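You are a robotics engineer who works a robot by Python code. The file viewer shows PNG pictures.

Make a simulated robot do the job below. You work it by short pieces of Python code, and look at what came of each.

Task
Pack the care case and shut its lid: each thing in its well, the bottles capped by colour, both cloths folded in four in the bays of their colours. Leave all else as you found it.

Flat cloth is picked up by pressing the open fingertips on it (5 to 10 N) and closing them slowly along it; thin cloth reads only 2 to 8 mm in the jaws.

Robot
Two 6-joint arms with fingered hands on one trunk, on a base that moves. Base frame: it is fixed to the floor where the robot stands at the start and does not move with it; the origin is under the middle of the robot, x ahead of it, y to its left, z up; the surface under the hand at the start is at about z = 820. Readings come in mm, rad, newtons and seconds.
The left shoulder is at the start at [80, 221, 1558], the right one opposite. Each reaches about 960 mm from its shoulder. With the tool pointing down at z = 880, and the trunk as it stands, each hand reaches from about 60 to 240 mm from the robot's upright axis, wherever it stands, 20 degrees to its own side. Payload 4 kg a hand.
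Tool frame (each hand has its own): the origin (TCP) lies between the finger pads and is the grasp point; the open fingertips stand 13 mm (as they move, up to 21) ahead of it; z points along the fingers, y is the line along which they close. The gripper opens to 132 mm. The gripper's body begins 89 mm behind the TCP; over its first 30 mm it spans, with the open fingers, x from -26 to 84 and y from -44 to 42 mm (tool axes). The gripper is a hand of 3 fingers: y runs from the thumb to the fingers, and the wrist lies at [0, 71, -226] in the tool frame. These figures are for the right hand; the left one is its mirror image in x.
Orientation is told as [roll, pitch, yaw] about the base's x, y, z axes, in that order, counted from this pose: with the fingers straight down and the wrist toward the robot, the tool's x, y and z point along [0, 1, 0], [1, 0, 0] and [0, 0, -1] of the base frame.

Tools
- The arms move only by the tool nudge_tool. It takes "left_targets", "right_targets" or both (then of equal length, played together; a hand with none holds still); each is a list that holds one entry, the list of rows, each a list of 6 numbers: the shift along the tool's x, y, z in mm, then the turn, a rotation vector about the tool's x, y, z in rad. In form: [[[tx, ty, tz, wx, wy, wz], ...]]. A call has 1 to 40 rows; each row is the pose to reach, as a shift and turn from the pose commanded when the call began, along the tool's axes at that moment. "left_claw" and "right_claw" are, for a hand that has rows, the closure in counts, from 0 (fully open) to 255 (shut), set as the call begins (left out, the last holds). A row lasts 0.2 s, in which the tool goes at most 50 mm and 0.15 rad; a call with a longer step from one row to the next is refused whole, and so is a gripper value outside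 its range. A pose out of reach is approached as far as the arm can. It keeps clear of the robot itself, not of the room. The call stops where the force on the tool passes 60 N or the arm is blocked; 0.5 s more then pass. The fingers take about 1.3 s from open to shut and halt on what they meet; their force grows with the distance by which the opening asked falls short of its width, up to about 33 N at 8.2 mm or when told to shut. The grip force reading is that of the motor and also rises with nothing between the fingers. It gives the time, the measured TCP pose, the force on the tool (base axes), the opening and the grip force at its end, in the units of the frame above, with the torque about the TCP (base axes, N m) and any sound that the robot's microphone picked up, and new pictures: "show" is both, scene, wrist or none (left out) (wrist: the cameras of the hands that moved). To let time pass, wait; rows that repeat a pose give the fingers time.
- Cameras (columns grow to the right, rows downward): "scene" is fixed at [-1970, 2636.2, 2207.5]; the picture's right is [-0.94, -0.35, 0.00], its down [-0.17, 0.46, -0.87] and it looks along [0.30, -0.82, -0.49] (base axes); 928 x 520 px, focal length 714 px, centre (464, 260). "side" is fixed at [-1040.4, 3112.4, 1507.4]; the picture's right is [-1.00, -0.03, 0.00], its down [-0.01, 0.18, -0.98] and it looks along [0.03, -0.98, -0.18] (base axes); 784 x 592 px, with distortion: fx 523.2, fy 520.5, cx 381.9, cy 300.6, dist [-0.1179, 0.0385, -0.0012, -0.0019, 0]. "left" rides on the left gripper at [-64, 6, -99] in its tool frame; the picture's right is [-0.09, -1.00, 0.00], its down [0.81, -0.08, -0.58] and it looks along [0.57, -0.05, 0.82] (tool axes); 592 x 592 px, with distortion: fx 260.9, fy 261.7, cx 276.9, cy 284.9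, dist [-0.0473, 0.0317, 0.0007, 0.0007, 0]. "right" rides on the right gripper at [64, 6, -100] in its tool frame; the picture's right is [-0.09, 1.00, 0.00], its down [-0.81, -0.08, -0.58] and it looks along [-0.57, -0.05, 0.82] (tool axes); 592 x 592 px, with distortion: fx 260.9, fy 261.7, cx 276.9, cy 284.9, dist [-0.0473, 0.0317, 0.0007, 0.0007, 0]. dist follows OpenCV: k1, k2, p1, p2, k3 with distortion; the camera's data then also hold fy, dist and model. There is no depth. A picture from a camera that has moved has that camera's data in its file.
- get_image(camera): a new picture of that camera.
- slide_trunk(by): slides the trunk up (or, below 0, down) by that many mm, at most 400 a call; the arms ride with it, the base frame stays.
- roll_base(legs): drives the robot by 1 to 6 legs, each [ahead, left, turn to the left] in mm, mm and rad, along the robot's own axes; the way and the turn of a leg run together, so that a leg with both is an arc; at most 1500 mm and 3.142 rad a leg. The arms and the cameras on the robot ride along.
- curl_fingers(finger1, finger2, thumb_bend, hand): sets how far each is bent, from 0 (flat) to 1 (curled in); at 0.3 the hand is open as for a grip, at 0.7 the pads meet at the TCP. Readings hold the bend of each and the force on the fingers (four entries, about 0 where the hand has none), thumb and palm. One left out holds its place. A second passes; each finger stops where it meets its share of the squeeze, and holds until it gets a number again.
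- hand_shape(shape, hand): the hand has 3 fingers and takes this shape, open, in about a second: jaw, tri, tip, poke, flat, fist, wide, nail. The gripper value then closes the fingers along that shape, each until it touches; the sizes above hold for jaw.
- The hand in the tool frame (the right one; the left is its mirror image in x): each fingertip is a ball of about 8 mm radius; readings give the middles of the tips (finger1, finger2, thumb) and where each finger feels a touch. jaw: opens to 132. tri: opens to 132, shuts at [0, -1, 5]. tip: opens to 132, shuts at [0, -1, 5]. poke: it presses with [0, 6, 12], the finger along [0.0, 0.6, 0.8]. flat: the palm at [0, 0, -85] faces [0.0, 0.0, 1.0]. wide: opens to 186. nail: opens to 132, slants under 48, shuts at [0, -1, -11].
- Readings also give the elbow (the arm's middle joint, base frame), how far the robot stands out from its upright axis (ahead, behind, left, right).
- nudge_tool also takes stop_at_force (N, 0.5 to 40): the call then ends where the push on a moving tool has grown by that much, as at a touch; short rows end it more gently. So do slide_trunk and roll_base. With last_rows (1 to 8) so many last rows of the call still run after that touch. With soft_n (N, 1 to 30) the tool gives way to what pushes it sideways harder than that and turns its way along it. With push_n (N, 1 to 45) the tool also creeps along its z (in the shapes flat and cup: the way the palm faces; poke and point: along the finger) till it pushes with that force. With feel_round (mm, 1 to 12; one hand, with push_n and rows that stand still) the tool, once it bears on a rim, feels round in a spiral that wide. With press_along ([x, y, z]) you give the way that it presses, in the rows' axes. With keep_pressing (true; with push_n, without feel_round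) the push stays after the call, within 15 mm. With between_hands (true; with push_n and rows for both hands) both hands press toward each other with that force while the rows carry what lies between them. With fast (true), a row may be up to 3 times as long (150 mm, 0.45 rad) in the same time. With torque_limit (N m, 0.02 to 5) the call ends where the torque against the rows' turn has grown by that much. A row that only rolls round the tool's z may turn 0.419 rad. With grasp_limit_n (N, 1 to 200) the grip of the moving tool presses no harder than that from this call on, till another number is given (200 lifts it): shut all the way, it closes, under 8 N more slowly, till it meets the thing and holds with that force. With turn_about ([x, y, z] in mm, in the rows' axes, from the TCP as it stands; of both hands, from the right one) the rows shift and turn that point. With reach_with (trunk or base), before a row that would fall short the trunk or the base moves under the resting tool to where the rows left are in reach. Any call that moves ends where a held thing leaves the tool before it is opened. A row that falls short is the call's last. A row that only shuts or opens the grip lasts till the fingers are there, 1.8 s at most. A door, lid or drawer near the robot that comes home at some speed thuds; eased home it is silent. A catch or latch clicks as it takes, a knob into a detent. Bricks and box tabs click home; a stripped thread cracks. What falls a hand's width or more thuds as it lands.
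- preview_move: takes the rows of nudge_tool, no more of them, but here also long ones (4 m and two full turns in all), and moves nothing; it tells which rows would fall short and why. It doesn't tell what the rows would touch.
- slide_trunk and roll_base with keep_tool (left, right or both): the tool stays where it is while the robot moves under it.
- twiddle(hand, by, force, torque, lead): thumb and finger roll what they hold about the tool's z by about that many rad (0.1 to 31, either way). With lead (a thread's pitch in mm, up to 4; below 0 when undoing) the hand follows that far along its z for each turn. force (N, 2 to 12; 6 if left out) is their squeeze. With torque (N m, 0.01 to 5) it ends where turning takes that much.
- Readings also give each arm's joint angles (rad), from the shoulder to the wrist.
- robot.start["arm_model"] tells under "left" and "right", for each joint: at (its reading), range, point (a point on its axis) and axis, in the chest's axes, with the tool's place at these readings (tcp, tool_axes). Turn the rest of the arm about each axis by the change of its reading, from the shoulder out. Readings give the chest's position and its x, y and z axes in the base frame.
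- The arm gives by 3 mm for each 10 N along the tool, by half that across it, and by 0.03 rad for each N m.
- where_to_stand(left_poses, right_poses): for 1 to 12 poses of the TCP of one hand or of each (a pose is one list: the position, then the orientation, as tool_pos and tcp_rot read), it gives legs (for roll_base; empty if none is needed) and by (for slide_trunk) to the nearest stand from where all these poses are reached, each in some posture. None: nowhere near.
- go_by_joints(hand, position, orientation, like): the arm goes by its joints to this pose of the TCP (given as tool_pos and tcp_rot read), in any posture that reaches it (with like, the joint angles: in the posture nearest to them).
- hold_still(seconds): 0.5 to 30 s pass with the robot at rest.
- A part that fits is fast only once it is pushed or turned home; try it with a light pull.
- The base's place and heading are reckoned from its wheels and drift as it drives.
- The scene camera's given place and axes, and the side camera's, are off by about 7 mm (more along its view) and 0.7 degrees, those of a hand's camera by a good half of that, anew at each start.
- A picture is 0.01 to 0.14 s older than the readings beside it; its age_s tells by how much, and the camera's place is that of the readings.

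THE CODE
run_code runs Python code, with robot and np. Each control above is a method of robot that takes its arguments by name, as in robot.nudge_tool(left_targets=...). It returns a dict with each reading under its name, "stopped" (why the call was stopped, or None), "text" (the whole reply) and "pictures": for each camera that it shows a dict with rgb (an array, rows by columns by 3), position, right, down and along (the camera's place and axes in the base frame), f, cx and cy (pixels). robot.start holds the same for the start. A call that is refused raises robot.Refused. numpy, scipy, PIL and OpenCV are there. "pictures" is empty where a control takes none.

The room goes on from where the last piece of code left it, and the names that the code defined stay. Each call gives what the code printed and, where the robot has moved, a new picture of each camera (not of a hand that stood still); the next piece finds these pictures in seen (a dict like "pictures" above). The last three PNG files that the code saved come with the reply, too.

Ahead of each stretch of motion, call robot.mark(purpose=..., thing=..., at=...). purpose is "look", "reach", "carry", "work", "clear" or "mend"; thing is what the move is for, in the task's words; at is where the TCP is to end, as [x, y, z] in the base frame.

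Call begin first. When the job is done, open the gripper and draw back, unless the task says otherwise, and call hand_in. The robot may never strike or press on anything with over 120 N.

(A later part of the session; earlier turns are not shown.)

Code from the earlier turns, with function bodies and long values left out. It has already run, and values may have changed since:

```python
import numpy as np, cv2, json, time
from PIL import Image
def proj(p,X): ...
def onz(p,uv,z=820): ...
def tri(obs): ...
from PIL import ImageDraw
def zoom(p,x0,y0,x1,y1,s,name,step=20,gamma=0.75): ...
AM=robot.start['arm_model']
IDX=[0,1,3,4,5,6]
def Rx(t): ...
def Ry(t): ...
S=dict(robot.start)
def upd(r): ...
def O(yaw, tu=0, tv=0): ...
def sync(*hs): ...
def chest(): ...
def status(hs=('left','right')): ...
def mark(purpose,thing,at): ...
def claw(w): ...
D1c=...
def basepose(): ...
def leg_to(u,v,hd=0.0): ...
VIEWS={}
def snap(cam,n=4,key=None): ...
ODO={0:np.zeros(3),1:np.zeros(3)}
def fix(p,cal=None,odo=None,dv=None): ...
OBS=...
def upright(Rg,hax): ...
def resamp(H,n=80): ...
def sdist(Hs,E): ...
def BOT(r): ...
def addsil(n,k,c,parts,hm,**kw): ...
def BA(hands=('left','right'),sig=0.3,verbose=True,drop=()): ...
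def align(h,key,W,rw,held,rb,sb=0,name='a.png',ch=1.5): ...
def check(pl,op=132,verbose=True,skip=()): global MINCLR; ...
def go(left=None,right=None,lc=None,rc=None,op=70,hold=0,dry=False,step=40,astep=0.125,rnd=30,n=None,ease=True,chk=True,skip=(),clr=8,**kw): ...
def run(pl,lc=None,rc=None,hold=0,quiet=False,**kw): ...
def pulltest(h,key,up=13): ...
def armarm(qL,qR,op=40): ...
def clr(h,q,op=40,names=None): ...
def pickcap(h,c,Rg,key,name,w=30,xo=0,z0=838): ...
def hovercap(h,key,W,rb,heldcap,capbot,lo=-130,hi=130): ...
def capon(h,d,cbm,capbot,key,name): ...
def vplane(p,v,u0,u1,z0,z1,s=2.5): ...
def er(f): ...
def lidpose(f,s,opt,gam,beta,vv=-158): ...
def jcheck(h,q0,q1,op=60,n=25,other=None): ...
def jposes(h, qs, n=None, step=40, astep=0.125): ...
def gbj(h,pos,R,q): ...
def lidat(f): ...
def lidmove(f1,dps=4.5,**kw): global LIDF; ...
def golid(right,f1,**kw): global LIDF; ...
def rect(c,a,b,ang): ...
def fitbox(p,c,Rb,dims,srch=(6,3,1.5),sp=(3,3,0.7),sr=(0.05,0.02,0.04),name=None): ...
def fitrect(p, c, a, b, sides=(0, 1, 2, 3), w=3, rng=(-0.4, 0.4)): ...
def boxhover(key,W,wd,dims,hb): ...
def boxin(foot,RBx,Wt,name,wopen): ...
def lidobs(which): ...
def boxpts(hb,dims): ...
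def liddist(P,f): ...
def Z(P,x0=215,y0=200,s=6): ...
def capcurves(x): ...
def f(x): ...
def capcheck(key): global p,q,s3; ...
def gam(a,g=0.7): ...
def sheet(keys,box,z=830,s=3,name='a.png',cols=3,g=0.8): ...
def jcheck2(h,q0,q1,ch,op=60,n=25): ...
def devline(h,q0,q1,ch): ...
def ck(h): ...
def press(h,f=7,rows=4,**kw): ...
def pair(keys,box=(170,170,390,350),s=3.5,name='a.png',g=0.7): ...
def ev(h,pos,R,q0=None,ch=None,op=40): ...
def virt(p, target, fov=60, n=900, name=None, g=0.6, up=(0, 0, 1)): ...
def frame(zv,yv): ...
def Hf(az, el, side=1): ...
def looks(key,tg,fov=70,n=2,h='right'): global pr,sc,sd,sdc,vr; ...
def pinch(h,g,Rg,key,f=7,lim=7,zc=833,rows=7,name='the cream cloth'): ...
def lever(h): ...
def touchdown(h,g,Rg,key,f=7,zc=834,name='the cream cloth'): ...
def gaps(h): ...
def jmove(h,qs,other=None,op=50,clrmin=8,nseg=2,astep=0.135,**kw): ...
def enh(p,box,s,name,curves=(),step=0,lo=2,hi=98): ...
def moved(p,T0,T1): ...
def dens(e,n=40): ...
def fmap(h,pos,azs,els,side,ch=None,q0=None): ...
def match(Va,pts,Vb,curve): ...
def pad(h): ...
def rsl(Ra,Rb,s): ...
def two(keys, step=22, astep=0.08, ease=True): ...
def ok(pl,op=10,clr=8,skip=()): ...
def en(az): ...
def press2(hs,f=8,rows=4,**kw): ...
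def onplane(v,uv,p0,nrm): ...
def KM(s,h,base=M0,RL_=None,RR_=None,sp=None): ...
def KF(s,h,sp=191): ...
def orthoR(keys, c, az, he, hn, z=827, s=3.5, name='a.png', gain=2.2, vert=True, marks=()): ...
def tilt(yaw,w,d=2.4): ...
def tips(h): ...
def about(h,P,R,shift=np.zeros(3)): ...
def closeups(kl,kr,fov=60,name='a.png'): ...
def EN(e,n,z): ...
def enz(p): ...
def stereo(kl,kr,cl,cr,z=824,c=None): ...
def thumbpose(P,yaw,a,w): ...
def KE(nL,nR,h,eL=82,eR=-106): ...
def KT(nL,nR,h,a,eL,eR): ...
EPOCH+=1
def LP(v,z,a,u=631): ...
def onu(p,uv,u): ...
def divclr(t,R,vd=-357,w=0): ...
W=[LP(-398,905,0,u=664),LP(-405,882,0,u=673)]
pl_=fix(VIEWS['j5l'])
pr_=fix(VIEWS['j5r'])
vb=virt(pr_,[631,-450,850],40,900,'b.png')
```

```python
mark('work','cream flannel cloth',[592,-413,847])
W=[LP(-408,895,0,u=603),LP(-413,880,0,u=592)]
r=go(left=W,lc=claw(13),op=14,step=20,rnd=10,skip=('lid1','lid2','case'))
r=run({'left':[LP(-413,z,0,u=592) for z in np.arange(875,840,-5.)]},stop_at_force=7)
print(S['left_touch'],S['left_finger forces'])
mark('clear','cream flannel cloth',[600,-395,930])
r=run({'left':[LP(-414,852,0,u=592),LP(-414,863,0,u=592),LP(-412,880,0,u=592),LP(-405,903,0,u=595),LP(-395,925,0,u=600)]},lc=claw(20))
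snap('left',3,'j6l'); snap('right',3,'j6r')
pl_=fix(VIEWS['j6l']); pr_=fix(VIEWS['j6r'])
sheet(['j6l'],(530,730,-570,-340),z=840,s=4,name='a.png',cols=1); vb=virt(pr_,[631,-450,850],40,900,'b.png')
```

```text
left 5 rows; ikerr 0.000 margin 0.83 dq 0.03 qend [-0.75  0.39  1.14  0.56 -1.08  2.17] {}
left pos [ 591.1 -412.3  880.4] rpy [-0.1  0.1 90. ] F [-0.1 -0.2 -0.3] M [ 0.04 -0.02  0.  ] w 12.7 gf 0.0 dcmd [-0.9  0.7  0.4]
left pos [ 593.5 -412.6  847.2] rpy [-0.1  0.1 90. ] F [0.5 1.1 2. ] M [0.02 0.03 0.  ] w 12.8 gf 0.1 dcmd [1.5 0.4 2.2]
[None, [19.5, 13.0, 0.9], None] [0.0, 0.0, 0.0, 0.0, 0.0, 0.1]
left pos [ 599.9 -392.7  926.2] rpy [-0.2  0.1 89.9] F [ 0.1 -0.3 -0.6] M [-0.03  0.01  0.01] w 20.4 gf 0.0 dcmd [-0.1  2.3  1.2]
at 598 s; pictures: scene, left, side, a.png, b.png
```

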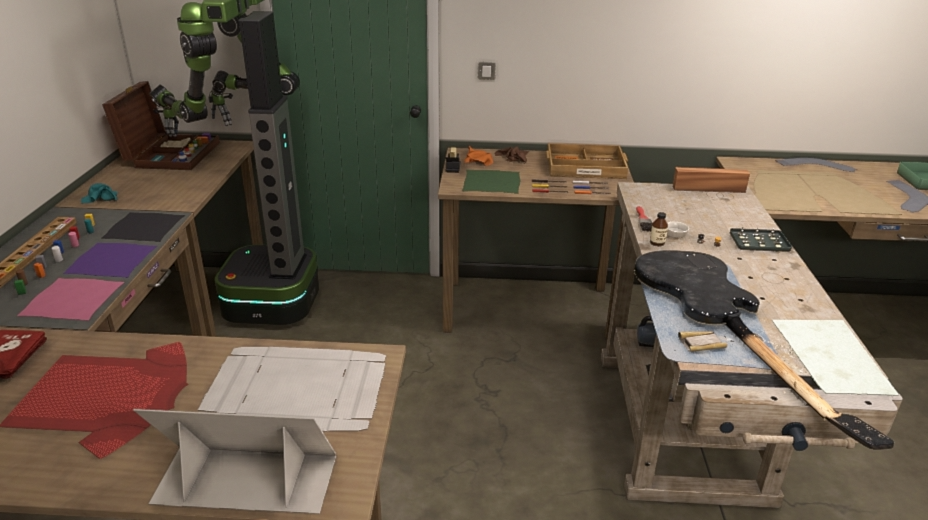

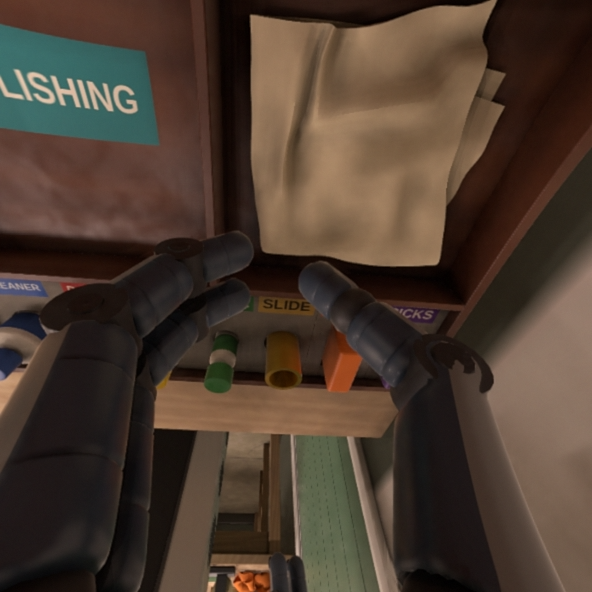

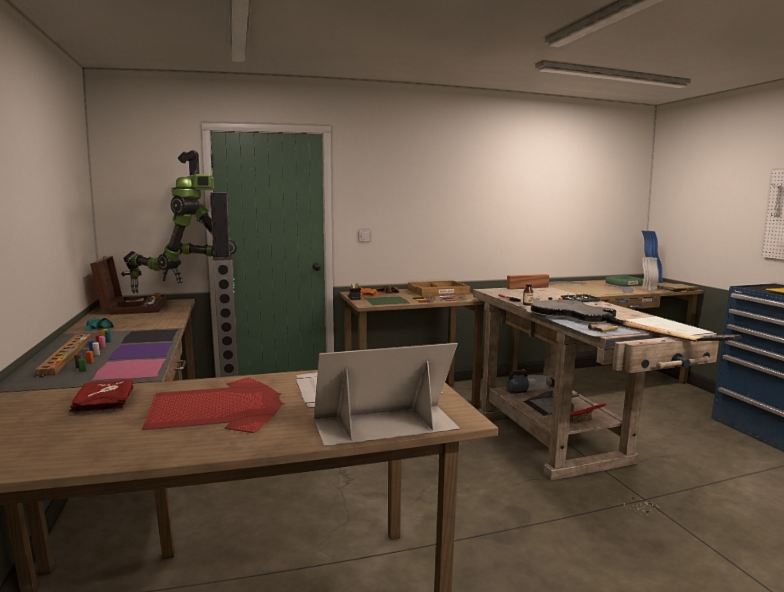

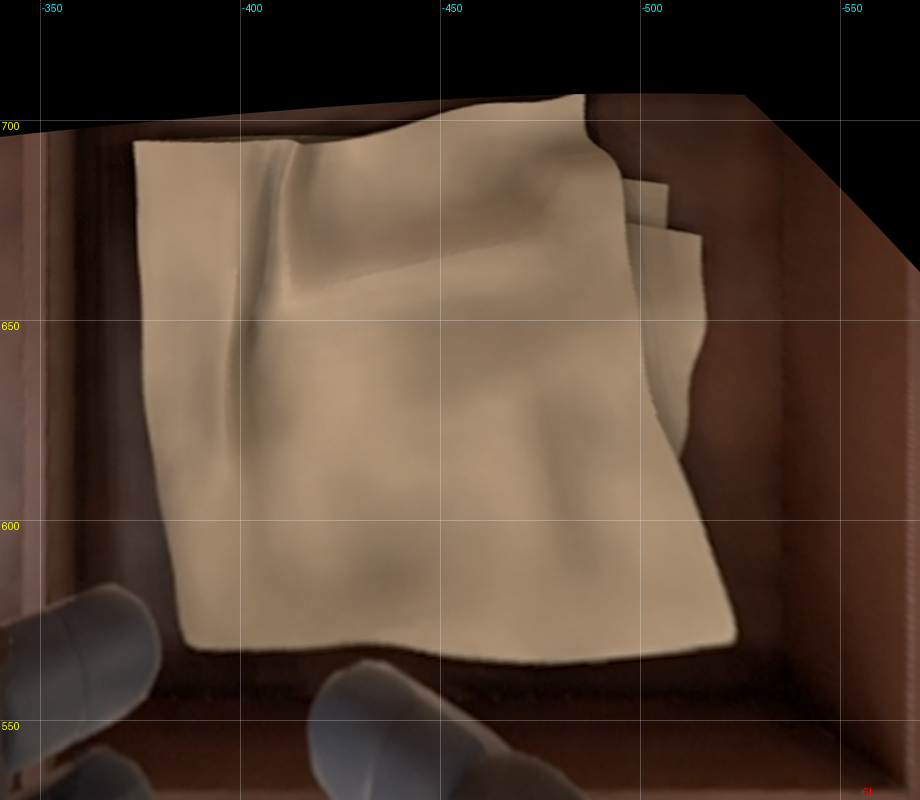

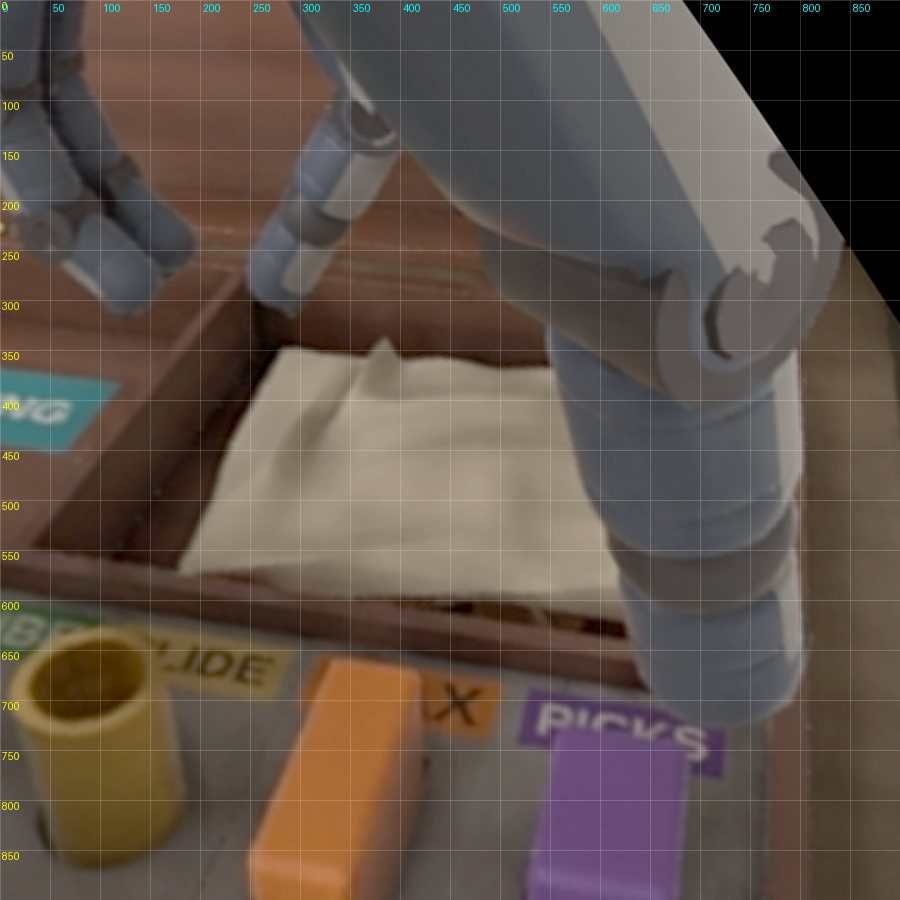

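```python
c2=np.array([705,195,835.]); L=[]
for k,v in VIEWS.items():
    if not isinstance(v,dict) or 'hand' not in v: continue
    try: p_=fix(v)
    except Exception as e: continue
    d=c2-p_['position']; 
    if d@p_['along']<0.3*np.linalg.norm(d): continue
    uv=proj(p_,c2)[0]
    if not(25<uv[0]<567 and 25<uv[1]<567): continue
    I=v['rgb'].astype(float); m=((I[...,1]>I[...,0]*1.35)&(I[...,2]>I[...,0]*1.35)&(I[...,1]>25))
    y0,y1,x0,x1=max(0,int(uv[1])-120),int(uv[1])+120,max(0,int(uv[0])-120),int(uv[0])+120
    L.append((int(m[y0:y1,x0:x1].sum()),k,p_['position'].round(),v['epoch']))
L.sort(key=lambda x:-x[0])
for l in L[:16]: print(l)
ims=[]
for _,k,_,_ in L[:9]:
    p_=fix(VIEWS[k]); d=np.linalg.norm(c2-p_['position']); q=virt(p_,c2,2*np.degrees(np.arctan(125/d)),420); I=(255*(np.clip(q['rgb'],0,255)/255.)**0.55).astype(np.uint8); im=Image.fromarray(I); ImageDraw.Draw(im).text((4,4),k,fill=(255,0,0)); ims.append(np.array(im))
Image.fromarray(np.vstack([np.hstack(ims[i:i+3]) for i in(0,3,6)])).save('a.png')
```

```text
(21353, 'L5', array([ 587.,   67., 1025.]), 3)
(15304, 'e4l', array([ 636.,  174., 1171.]), 4)
(15294, 'C14l', array([ 475.,  229., 1032.]), 4)
(15141, 'L5a', array([ 586.,   67., 1105.]), 3)
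(13313, 'C6b', array([541.,  16., 961.]), 4)
(13132, 'C6', array([541.,  16., 961.]), 4)
(12391, 'L2', array([ 550.,   67., 1103.]), 1)
(12199, 'L3', array([ 547.,   70., 1104.]), 1)
(12071, 'C9', array([528.,  20., 991.]), 4)
(11353, 'C22l', array([ 499.,  221., 1166.]), 4)
(11249, 'L1', array([ 489.,   94., 1104.]), 0)
(9995, 'C4', array([554.,   3., 953.]), 4)
(9953, 'C20a', array([445.,  16., 926.]), 4)
(9196, 'C17a', array([438.,  18., 926.]), 4)
(8886, 'C23l', array([ 505.,  191., 1211.]), 4)
(8597, 'L0', array([ 624.,  -26., 1030.]), 0)
at 598 s; pictures: a.png
```

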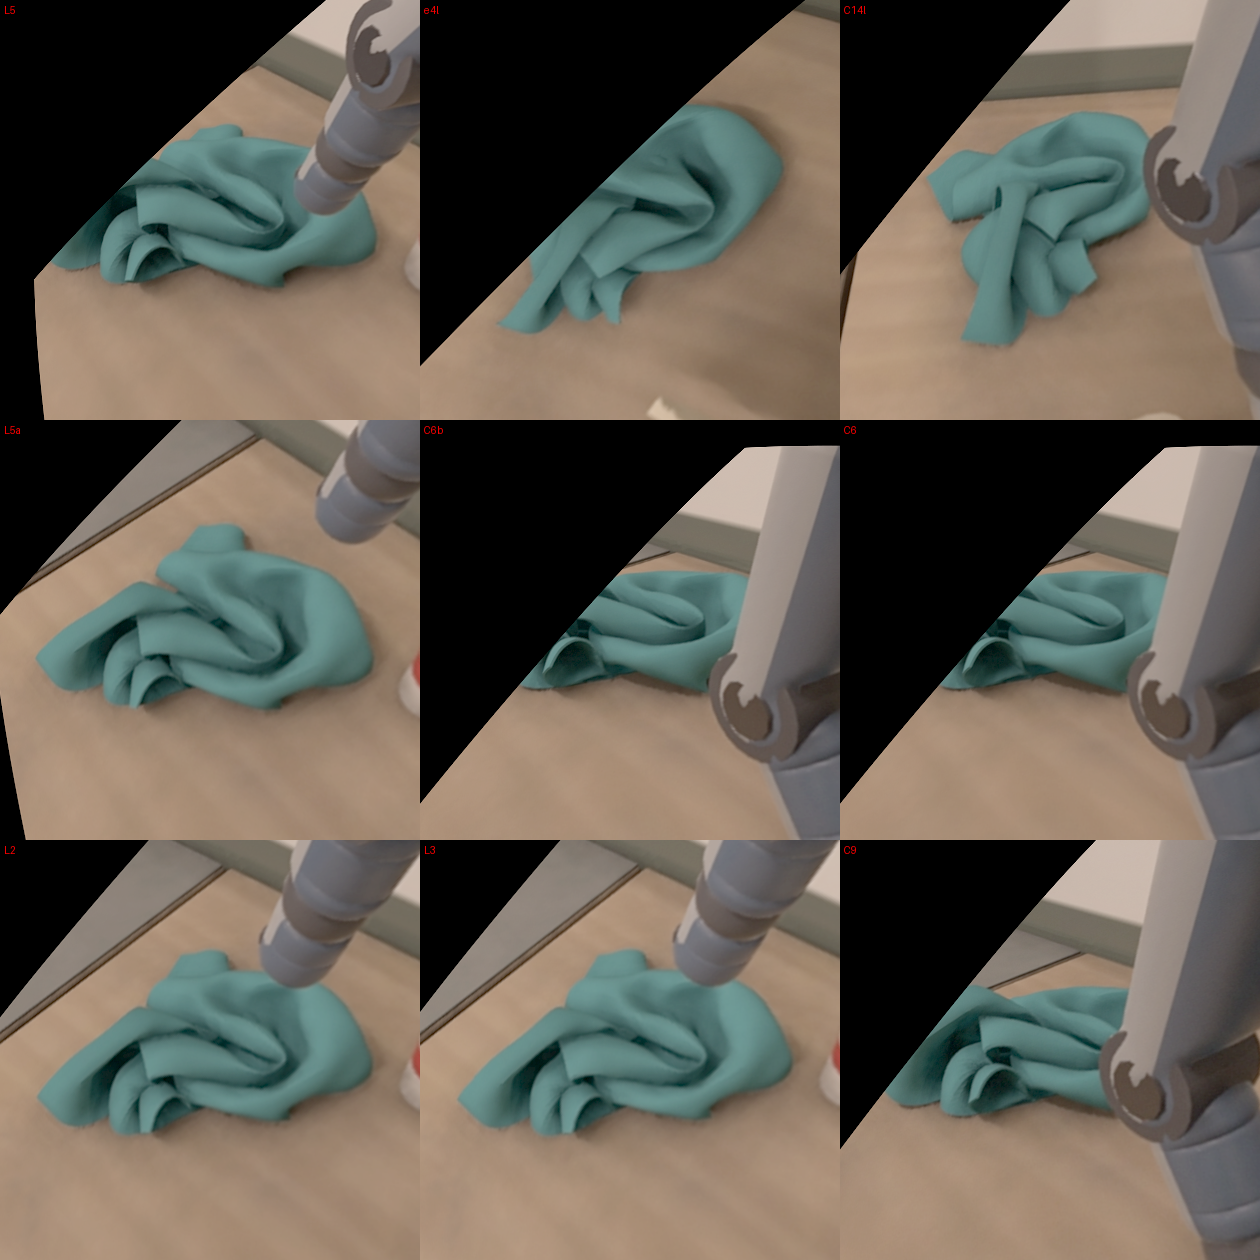

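```python
c2=np.array([690,215,835.])
for k,nm in [('L5a','a.png'),('C14l','b.png'),('L5','c.png')]:
    p_=fix(VIEWS[k]); d=np.linalg.norm(c2-p_['position']); VIEWS['tv'+k]=virt(p_,c2,2*np.degrees(np.arctan(115/d)),900,nm,g=0.55)
```

```text
at 598 s; pictures: a.png, b.png, c.png
```

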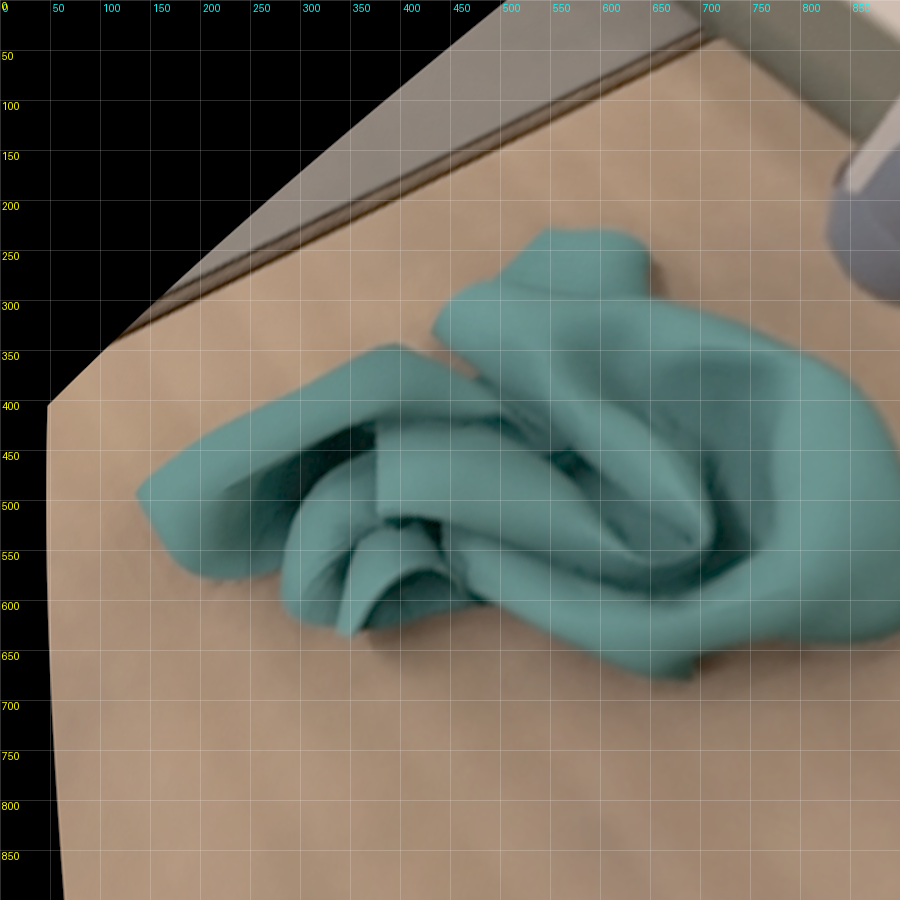

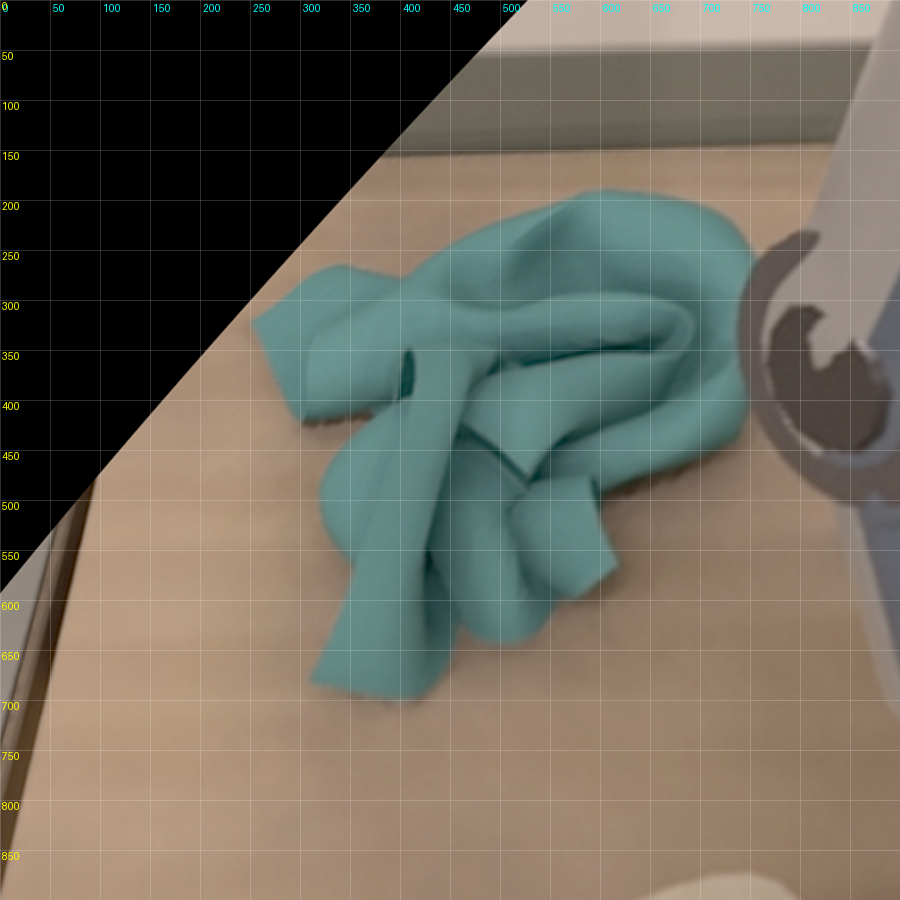

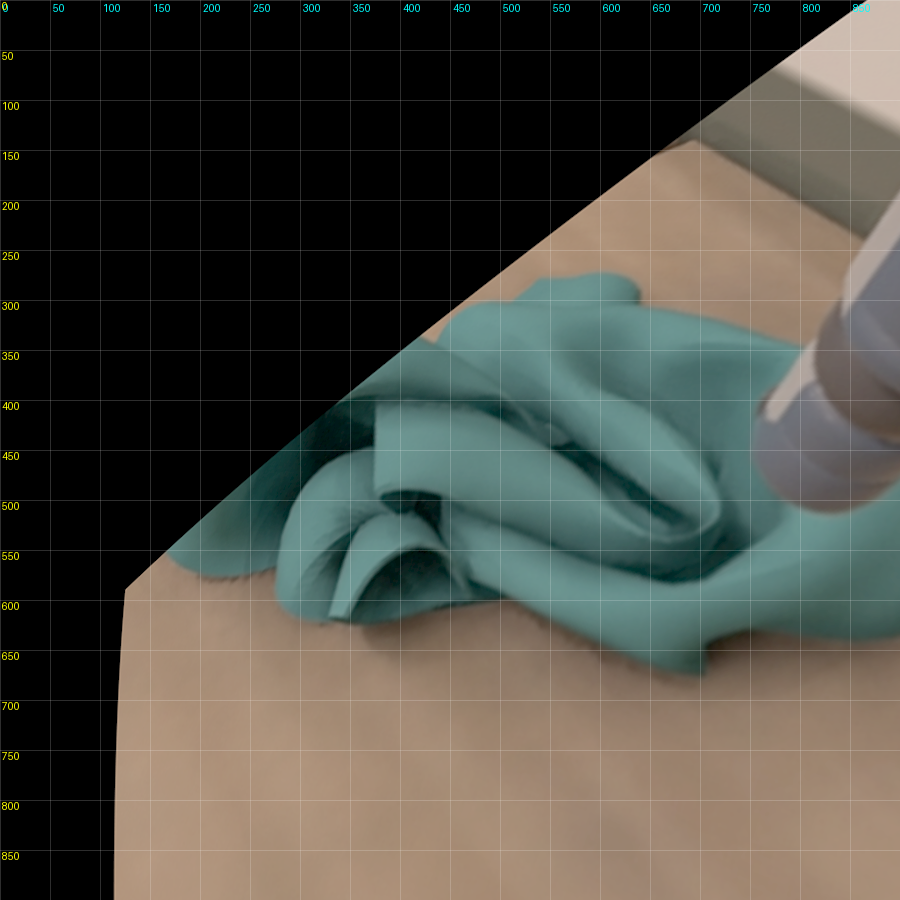

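```python
a_,b_,c_=VIEWS['tvL5a'],VIEWS['tvC14l'],VIEWS['tvL5']
for nm,pa,pb in [('A',(137,495),(311,681)),('B',(352,635),(617,567)),('B2',(336,630),(578,598)),('C',(380,513),(530,475)),('D',(540,230),(255,322)),('D2',(435,335),(303,418)),('tubetop',(395,347),(425,350)),('Aend',(195,577),(420,697))]:
    print(nm,tri([(a_,pa),(b_,pb)]))
ks=['e4l','C22l','C23l','L1','L0','C9']
ims=[]
for k in ks:
    p_=fix(VIEWS[k]); c3=np.array([655,240,835.]); d=np.linalg.norm(c3-p_['position']); q=virt(p_,c3,2*np.degrees(np.arctan(70/d)),420); I=(255*(np.clip(q['rgb'],0,255)/255.)**0.55).astype(np.uint8); im=Image.fromarray(I); ImageDraw.Draw(im).text((4,4),k,fill=(255,0,0)); ims.append(np.array(im))
Image.fromarray(np.vstack([np.hstack(ims[i:i+3]) for i in(0,3)])).save('a.png')
sd=snap('side',8); sdc=dict(D1c); sdc['rgb']=sd['rgb']; u,v=proj(sdc,[700,200,835])[0].astype(int); zoom(sd,u-22,v-12,u+22,v+12,22,'b.png',step=5,gamma=0.55)
sc=snap('scene',8); u,v=proj(sc,[700,200,835])[0].astype(int); zoom(sc,u-26,v-18,u+26,v+18,18,'c.png',step=5,gamma=0.6)
```

```text
A (array([618.42, 248.12, 836.88]), [[0.3, -2.2], [1.8, 2.0]])
B (array([639.62, 181.64, 844.17]), [[0.0, -0.0], [0.0, 0.0]])
B2 (array([639.43, 189.38, 834.34]), [[0.2, -0.9], [0.7, 0.7]])
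C (array([659.18, 199.09, 854.62]), [[-0.1, 0.6], [-0.4, -0.5]])
D (array([761.35, 269.71, 825.82]), [[0.0, -1.0], [0.6, 0.7]])
D2 (array([711.74, 253.18, 828.58]), [[0.1, -2.4], [1.6, 1.8]])
tubetop (array([679.42, 221.88, 876.28]), [[-0.2, 3.9], [-2.5, -3.1]])
Aend (array([620.45, 225.61, 826.33]), [[0.4, -2.4], [1.9, 2.1]])
at 598 s; pictures: a.png, b.png, c.png
```

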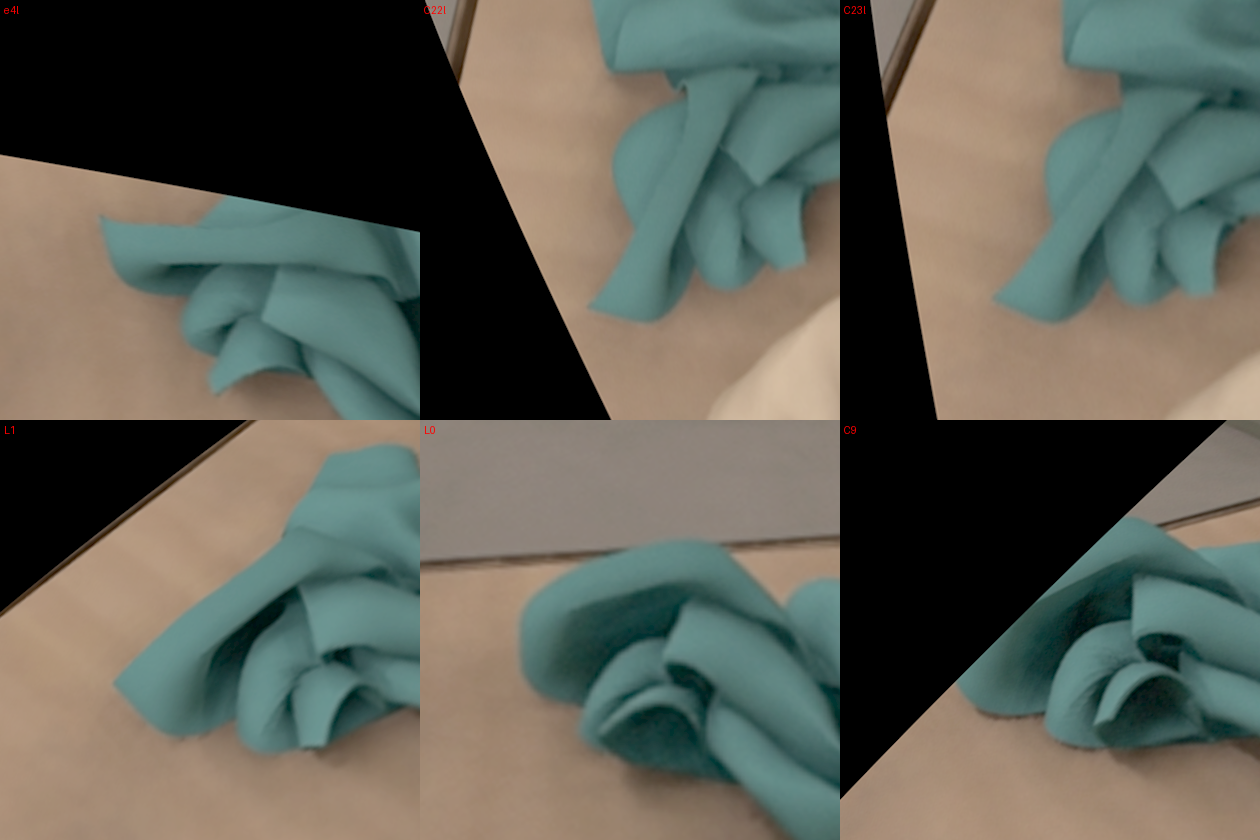

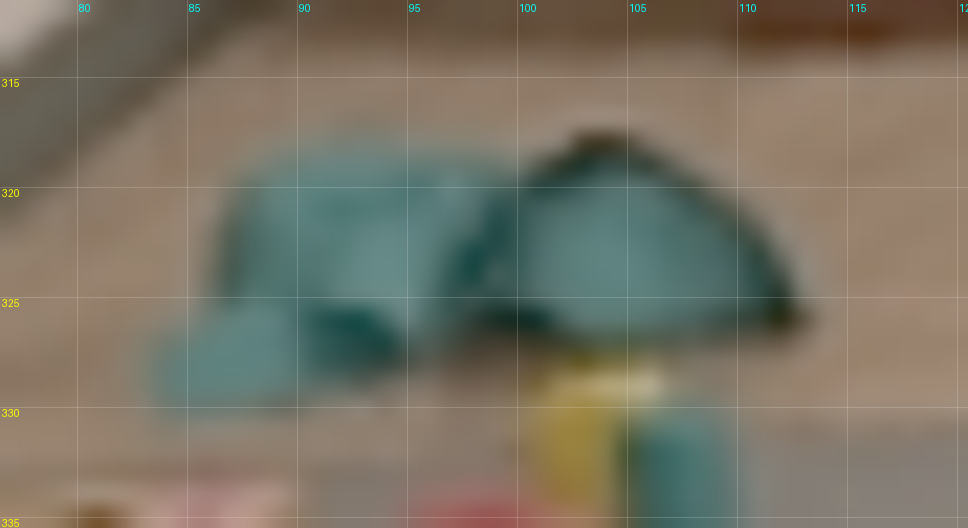

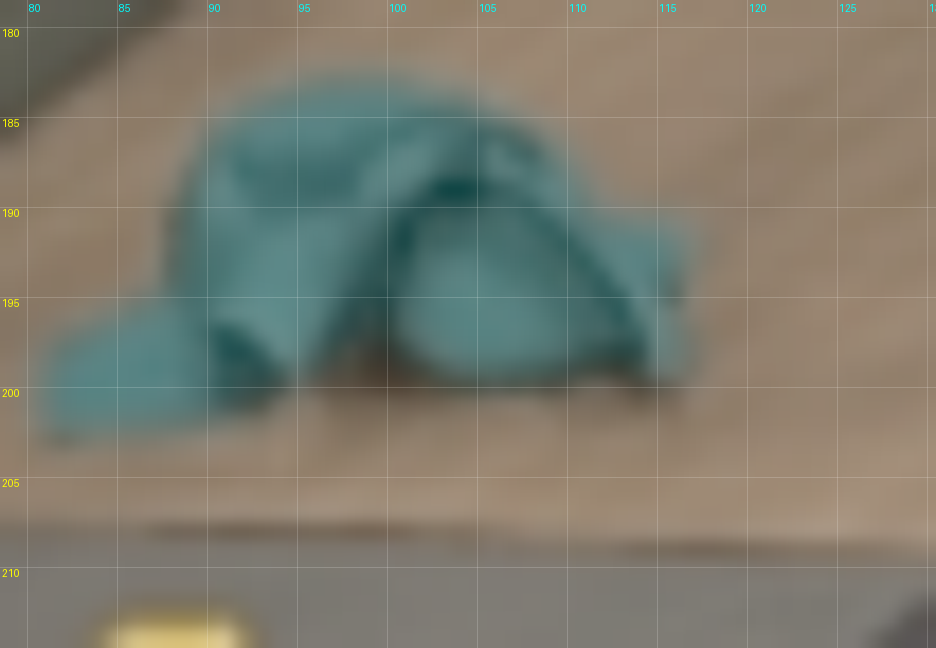

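```python
print(chest()[0],basepose())
```

```text
[ 136.5  -207.09 1487.4 ] (array([ 134.2 , -207.74]), np.float64(-0.006000000000000005))
at 598 s; pictures: none, as the robot has not moved
```

```python
qL=np.array(S['left_joint angles']); qR=np.array(S['right_joint angles'])
e_,n_=en(70); print(e_,n_)
def PP(c,az,h,sg,span=195): e,n=en(az); return np.r_[c,0]+sg*span/2*e+[0,0,h]
tests=[('Apinch','left',[638,238,845],O(78)),('Apre','left',[625,240,930],O(78)),('hang','left',[520,130,1190],O(80)),('hang2','left',[520,130,1190],O(130)),
 ('Rair','right',[480,60,970],Hf(45,25,1)),
 ('Ltwo','left',PP([600,20],70,1090,1),O(75)),('Rtwo','right',PP([600,20],70,1090,-1),O(160)),
 ('Lend','left',PP([370,70],70,845,1),O(75)),('Rend','right',PP([370,70],70,845,-1),O(160)),
 ('Lmid','left',PP([480,35],70,836,1),O(160)),('Rmid','right',PP([480,35],70,836,-1),O(160)),
 ('Lup','left',PP([560,10],70,975,1),O(160)),('Rup','right',PP([560,10],70,975,-1),O(160)),
 ('Lstrip','left',[490,30,840],O(70))]
for bu,cz in [(73,1534),(100,1534),(100,1579),(110,1560),(120,1545)]:
    ch=(np.array([bu+2,-22,cz]),np.eye(3)); out=[]
    for nm,h,p,R in tests:
        q,e,m,c=ev(h,p,R,ch=ch); out.append('%s:%s'%(nm,'%.2f'%m if e<0.005 else '--'))
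    print(bu,cz,' '.join(out))
```

```text
[0.34 0.94 0.  ] [ 0.94 -0.34  0.  ]
73 1534 Apinch:0.43 Apre:0.16 hang:-- hang2:0.09 Rair:0.83 Ltwo:-- Rtwo:0.39 Lend:0.32 Rend:0.62 Lmid:0.14 Rmid:0.87 Lup:0.03 Rup:0.65 Lstrip:0.52
100 1534 Apinch:0.38 Apre:0.13 hang:-- hang2:0.07 Rair:0.77 Ltwo:-- Rtwo:0.36 Lend:0.33 Rend:0.57 Lmid:0.12 Rmid:0.84 Lup:0.01 Rup:0.63 Lstrip:0.53
100 1579 Apinch:0.55 Apre:0.24 hang:-- hang2:0.19 Rair:0.77 Ltwo:0.02 Rtwo:0.48 Lend:0.43 Rend:0.66 Lmid:0.17 Rmid:0.94 Lup:0.03 Rup:0.74 Lstrip:0.63
110 1560 Apinch:0.45 Apre:0.18 hang:-- hang2:0.14 Rair:0.73 Ltwo:-- Rtwo:0.42 Lend:0.39 Rend:0.60 Lmid:0.14 Rmid:0.88 Lup:0.02 Rup:0.69 Lstrip:0.59
120 1545 Apinch:0.38 Apre:0.13 hang:-- hang2:0.09 Rair:0.69 Ltwo:-- Rtwo:0.37 Lend:0.36 Rend:0.55 Lmid:0.11 Rmid:0.83 Lup:0.01 Rup:0.64 Lstrip:0.56
at 598 s; pictures: none, as the robot has not moved
```

```python
print(np.array(AM['left']['range']),S.get('trunk travel'),[k for k in S if 'trunk' in k])
for bu,cz in [(90,1579),(90,1620),(110,1650)]:
    ch=(np.array([bu+2,-22,cz]),np.eye(3)); print(bu,cz)
    for nm,h,p,R in tests+[('hang3','left',[520,130,1190],O(100)@Ry(np.radians(25))),('hang4','left',[520,130,1190],O(100)@Ry(np.radians(-25))),('hang5','left',[520,130,1190],O(100)@Rx(np.radians(30)))]:
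        q,e,m,c=ev(h,p,R,ch=ch); print('  ',nm,'%.3f'%e,m,q[IDX].round(2))
```

```text
[[-1.87  1.87]
 [-1.15  2.16]
 [ 0.    0.  ]
 [ 0.03  2.57]
 [-2.86  2.86]
 [-2.01  2.01]
 [-3.    3.  ]] None ['trunk travel left (down, up)']
90 1579
   Apinch 0.000 0.49 [ 0.22  0.52  0.53  0.63 -1.42  0.92]
   Apre 0.000 0.26 [ 0.23  0.31  1.14  0.63 -1.75  1.15]
   hang 0.274 0.0 [ 0.01  0.14  2.18  0.92 -2.01  2.01]
   hang2 0.000 0.21 [-0.05 -0.01  2.35  0.51 -1.79  2.57]
   Rair 0.000 0.81 [-1.06 -0.3   1.54 -1.38 -0.96 -0.12]
   Ltwo 0.000 0.03 [-0.04  0.31  1.61  0.75 -1.98  1.64]
   Rtwo 0.000 0.49 [-0.53  0.06  1.94 -0.52 -1.52 -2.36]
   Lend 0.000 0.43 [ 0.12 -0.26  1.53  0.64 -1.58  1.09]
   Rend 0.000 0.69 [-1.18 -0.24  1.51 -0.72 -1.32 -1.41]
   Lmid 0.000 0.18 [-0.17 -0.18  1.43  0.21 -0.58  2.83]
   Rmid 0.000 0.96 [-0.78 -0.14  1.4  -0.73 -1.05 -1.7 ]
   Lup 0.000 0.04 [-0.2  -0.04  1.71  0.11 -0.98  2.96]
   Rup 0.000 0.75 [-0.56 -0.1   1.77 -0.56 -1.26 -2.17]
   Lstrip 0.000 0.63 [-0.29  0.02  1.24  0.71 -1.37  1.32]
   hang3 0.261 0.0 [ 0.05  0.27  1.92  1.01 -2.01  2.5 ]
   hang4 0.000 0.09 [-0.06 -0.21  2.47  0.58 -1.66  1.89]
   hang5 0.000 0.15 [ 0.31 -0.03  2.15  1.33 -1.86  2.06]
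90 1620
   Apinch 0.077 0.45 [ 0.22  0.5   0.49  0.61 -1.37  0.9 ]
   Apre 0.000 0.37 [ 0.23  0.35  0.95  0.62 -1.63  1.07]
   hang 0.165 0.0 [ 0.01  0.07  2.12  0.85 -2.01  1.89]
   hang2 0.000 0.29 [-0.05 -0.08  2.28  0.49 -1.67  2.5 ]
   Rair 0.000 0.81 [-1.06 -0.24  1.37 -1.47 -0.94  0.03]
   Ltwo 0.000 0.11 [-0.04  0.29  1.52  0.72 -1.89  1.56]
   Rtwo 0.000 0.59 [-0.53  0.03  1.85 -0.52 -1.42 -2.3 ]
   Lend 0.000 0.53 [ 0.12 -0.21  1.35  0.64 -1.48  1.02]
   Rend 0.000 0.69 [-1.18 -0.18  1.33 -0.75 -1.22 -1.32]
   Lmid 0.000 0.24 [-0.17 -0.12  1.25  0.27 -0.45  2.76]
   Rmid 0.000 1.05 [-0.78 -0.08  1.2  -0.79 -0.95 -1.59]
   Lup 0.000 0.06 [-0.2  -0.03  1.58  0.13 -0.87  2.95]
   Rup 0.000 0.85 [-0.57 -0.09  1.64 -0.59 -1.16 -2.1 ]
   Lstrip 0.000 0.74 [-0.29  0.09  1.02  0.74 -1.26  1.22]
   hang3 0.175 0.0 [ 0.04  0.22  1.86  0.94 -2.01  2.38]
   hang4 0.000 0.18 [-0.06 -0.28  2.39  0.58 -1.53  1.81]
   hang5 0.000 0.18 [ 0.31 -0.07  2.06  1.3  -1.83  1.94]
110 1650
   Apinch 0.112 0.45 [ 0.23  0.46  0.48  0.61 -1.33  0.87]
   Apre 0.000 0.44 [ 0.24  0.33  0.89  0.62 -1.57  1.01]
   hang 0.090 0.0 [ 0.   -0.02  2.12  0.81 -2.01  1.81]
   hang2 0.000 0.29 [-0.05 -0.17  2.27  0.49 -1.58  2.46]
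   Rair 0.000 0.73 [-1.13 -0.21  1.24 -1.51 -1.    0.16]
   Ltwo 0.000 0.16 [-0.04  0.23  1.52  0.71 -1.85  1.51]
   Rtwo 0.000 0.65 [-0.56 -0.03  1.83 -0.54 -1.36 -2.24]
   Lend 0.000 0.61 [ 0.13 -0.21  1.25  0.65 -1.4   0.94]
   Rend 0.000 0.62 [-1.25 -0.15  1.2  -0.76 -1.19 -1.2 ]
   Lmid 0.000 0.29 [-0.18 -0.12  1.14  0.32 -0.34  2.71]
   Rmid 0.000 1.04 [-0.83 -0.06  1.08 -0.85 -0.91 -1.46]
   Lup 0.000 0.05 [-0.21 -0.07  1.54  0.13 -0.78  2.95]
   Rup 0.000 0.91 [-0.6  -0.12  1.58 -0.62 -1.1  -2.01]
   Lstrip 0.000 0.83 [-0.3   0.1   0.91  0.77 -1.17  1.15]
   hang3 0.123 0.0 [ 0.04  0.14  1.87  0.91 -2.01  2.31]
   hang4 0.000 0.2 [-0.07 -0.37  2.37  0.58 -1.43  1.74]
   hang5 0.000 0.19 [ 0.33 -0.15  2.05  1.28 -1.82  1.84]
at 598 s; pictures: none, as the robot has not moved
```

```python
print(S['trunk travel left (down, up)'])
mark('reach','teal polishing cloth',[556,-213,1016])
r=upd(robot.slide_trunk(by=90)); print(r['stopped']); sync(); status()
r=upd(robot.roll_base(legs=[leg_to(90,-28)])); print(r['stopped'])
EPOCH+=1; ODO[EPOCH]=np.zeros(3); sync(); status(); print(basepose(),chest()[0])
snap('left',2,'k0l'); snap('right',2,'k0r')
```

```text
[-741.0, 99.0]
None
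left pos [ 598.5 -394.3 1015.3] rpy [-0.1  0.1 89.9] F [0.  0.  0.8] M [ 0.03  0.03 -0.03] w 20.4 gf 0.1 dcmd [0. 0. 0.]
right pos [ 373.  -476.3 1065.6] rpy [ -0.1   0.1 140.1] F [-0.6 -0.5  0.2] M [-0.03 -0.    0.  ] w 130.9 gf 0.0 dcmd [0. 0. 0.]
None
left pos [ 554.4 -209.4 1016. ] rpy [-0.1  0.3 90.2] F [-0.2 -0.3  0.6] M [-0.02 -0.    0.  ] w 20.4 gf 0.1 dcmd [0. 0. 0.]
right pos [ 329.9 -294.4 1065.1] rpy [  0.1   0.2 140.4] F [0.2 0.2 0.2] M [-0.01 -0.04  0.06] w 130.9 gf 0.2 dcmd [0. 0. 0.]
(array([ 88.4 , -24.52]), np.float64(0.0010000000000000009)) [  92.    -25.74 1579.7 ]
at 602 s; pictures: scene, right, left, side
```

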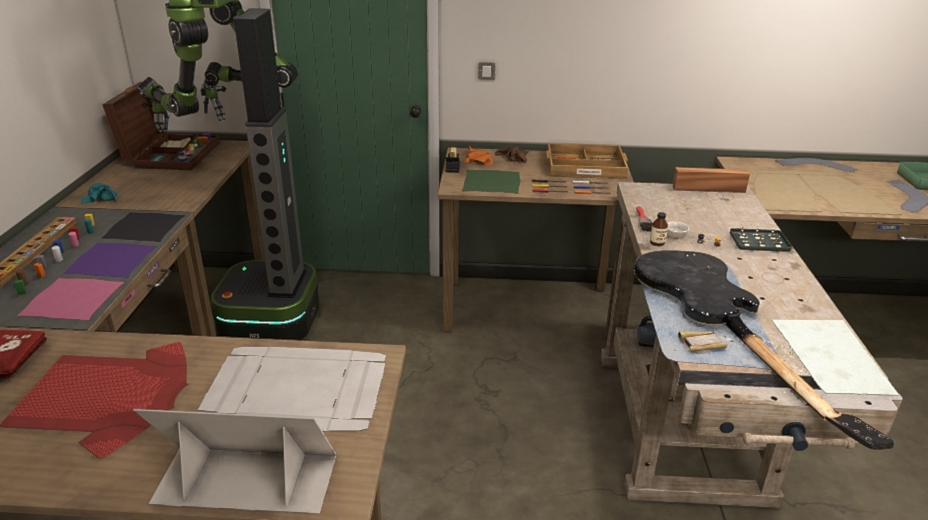

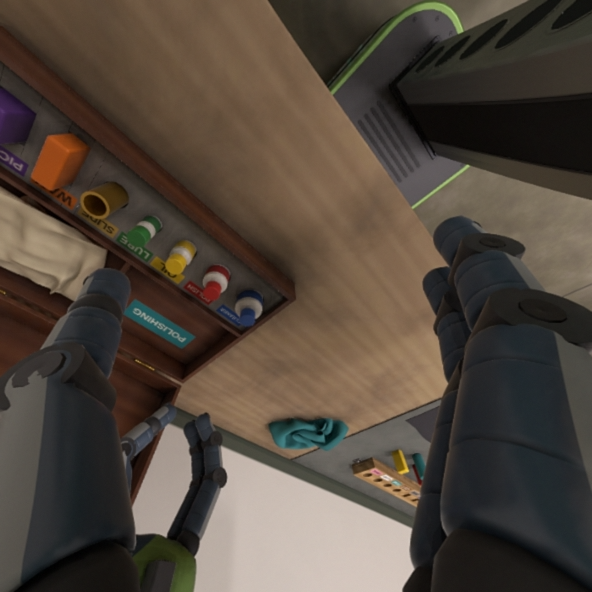

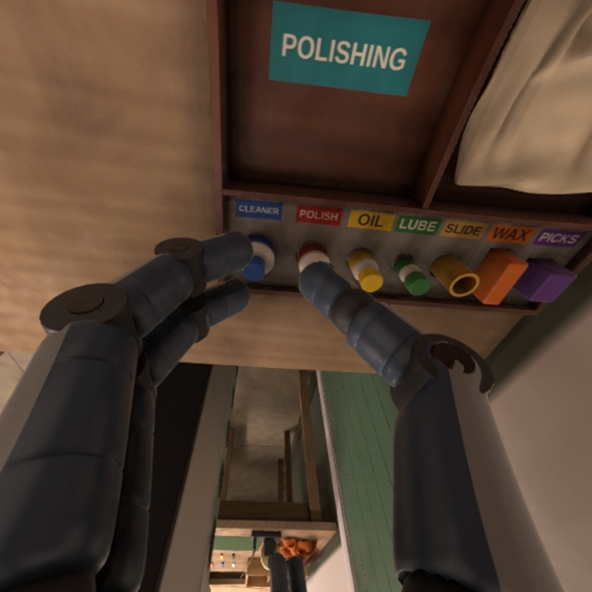

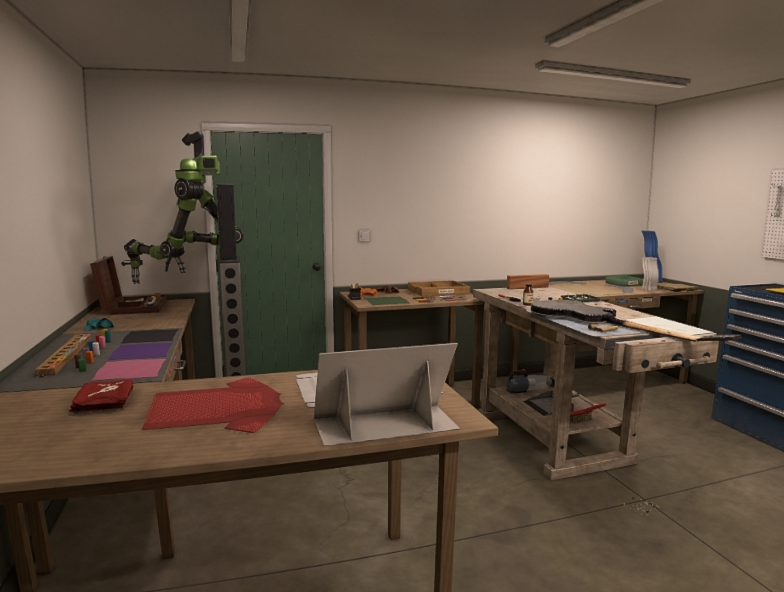

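```python
print(S['left_shape'],S['right_shape'])
mark('reach','teal polishing cloth',[625,240,915])
OBS['cloth2']=([615,115,818],[820,280,878])
r=go(left=[(np.array([590,60,990.]),O(84)),(np.array([625,240,920.]),O(78))],right=[(np.array([370,-130,1040.]),Hf(48,65,1)),(np.array([420,10,990.]),Hf(45,42,1))],lc=claw(46),rc=claw(46),op=46,step=42,rnd=80,clr=5)
snap('left',3,'k1l'); snap('right',3,'k1r')
pl_=fix(VIEWS['k1l']); pr_=fix(VIEWS['k1r'])
va=virt(pl_,[640,235,840],50,900,'a.png',up=(1,0,0)); vb=virt(pr_,[640,235,840],24,900,'b.png')
```

```text
tip jaw
left 14 rows; ikerr 0.000 margin 0.28 dq 0.10 qend [ 0.24  0.32  1.09  0.63 -1.73  1.12] {'cloth2': (28, 'fing', 13)}
right 14 rows; ikerr 0.000 margin 0.10 dq 0.18 qend [-1.15 -0.45  1.88 -1.04 -1.19 -0.59] {}
left pos [625.4 238.3 920.1] rpy [ 0.2 -0.1 77.9] F [0.3 0.1 0.9] M [-0.    0.02  0.  ] w 46.4 gf 0.0 dcmd [ 0.4 -1.7  0.1]
right pos [421.8  10.1 991.5] rpy [-48.1   0.  134.8] F [ 0.2 -0.5  0.3] M [ 0.04 -0.01 -0.01] w 45.7 gf 0.1 dcmd [1.8 0.1 1.5]
at 605 s; pictures: scene, right, left, side, a.png, b.png
```

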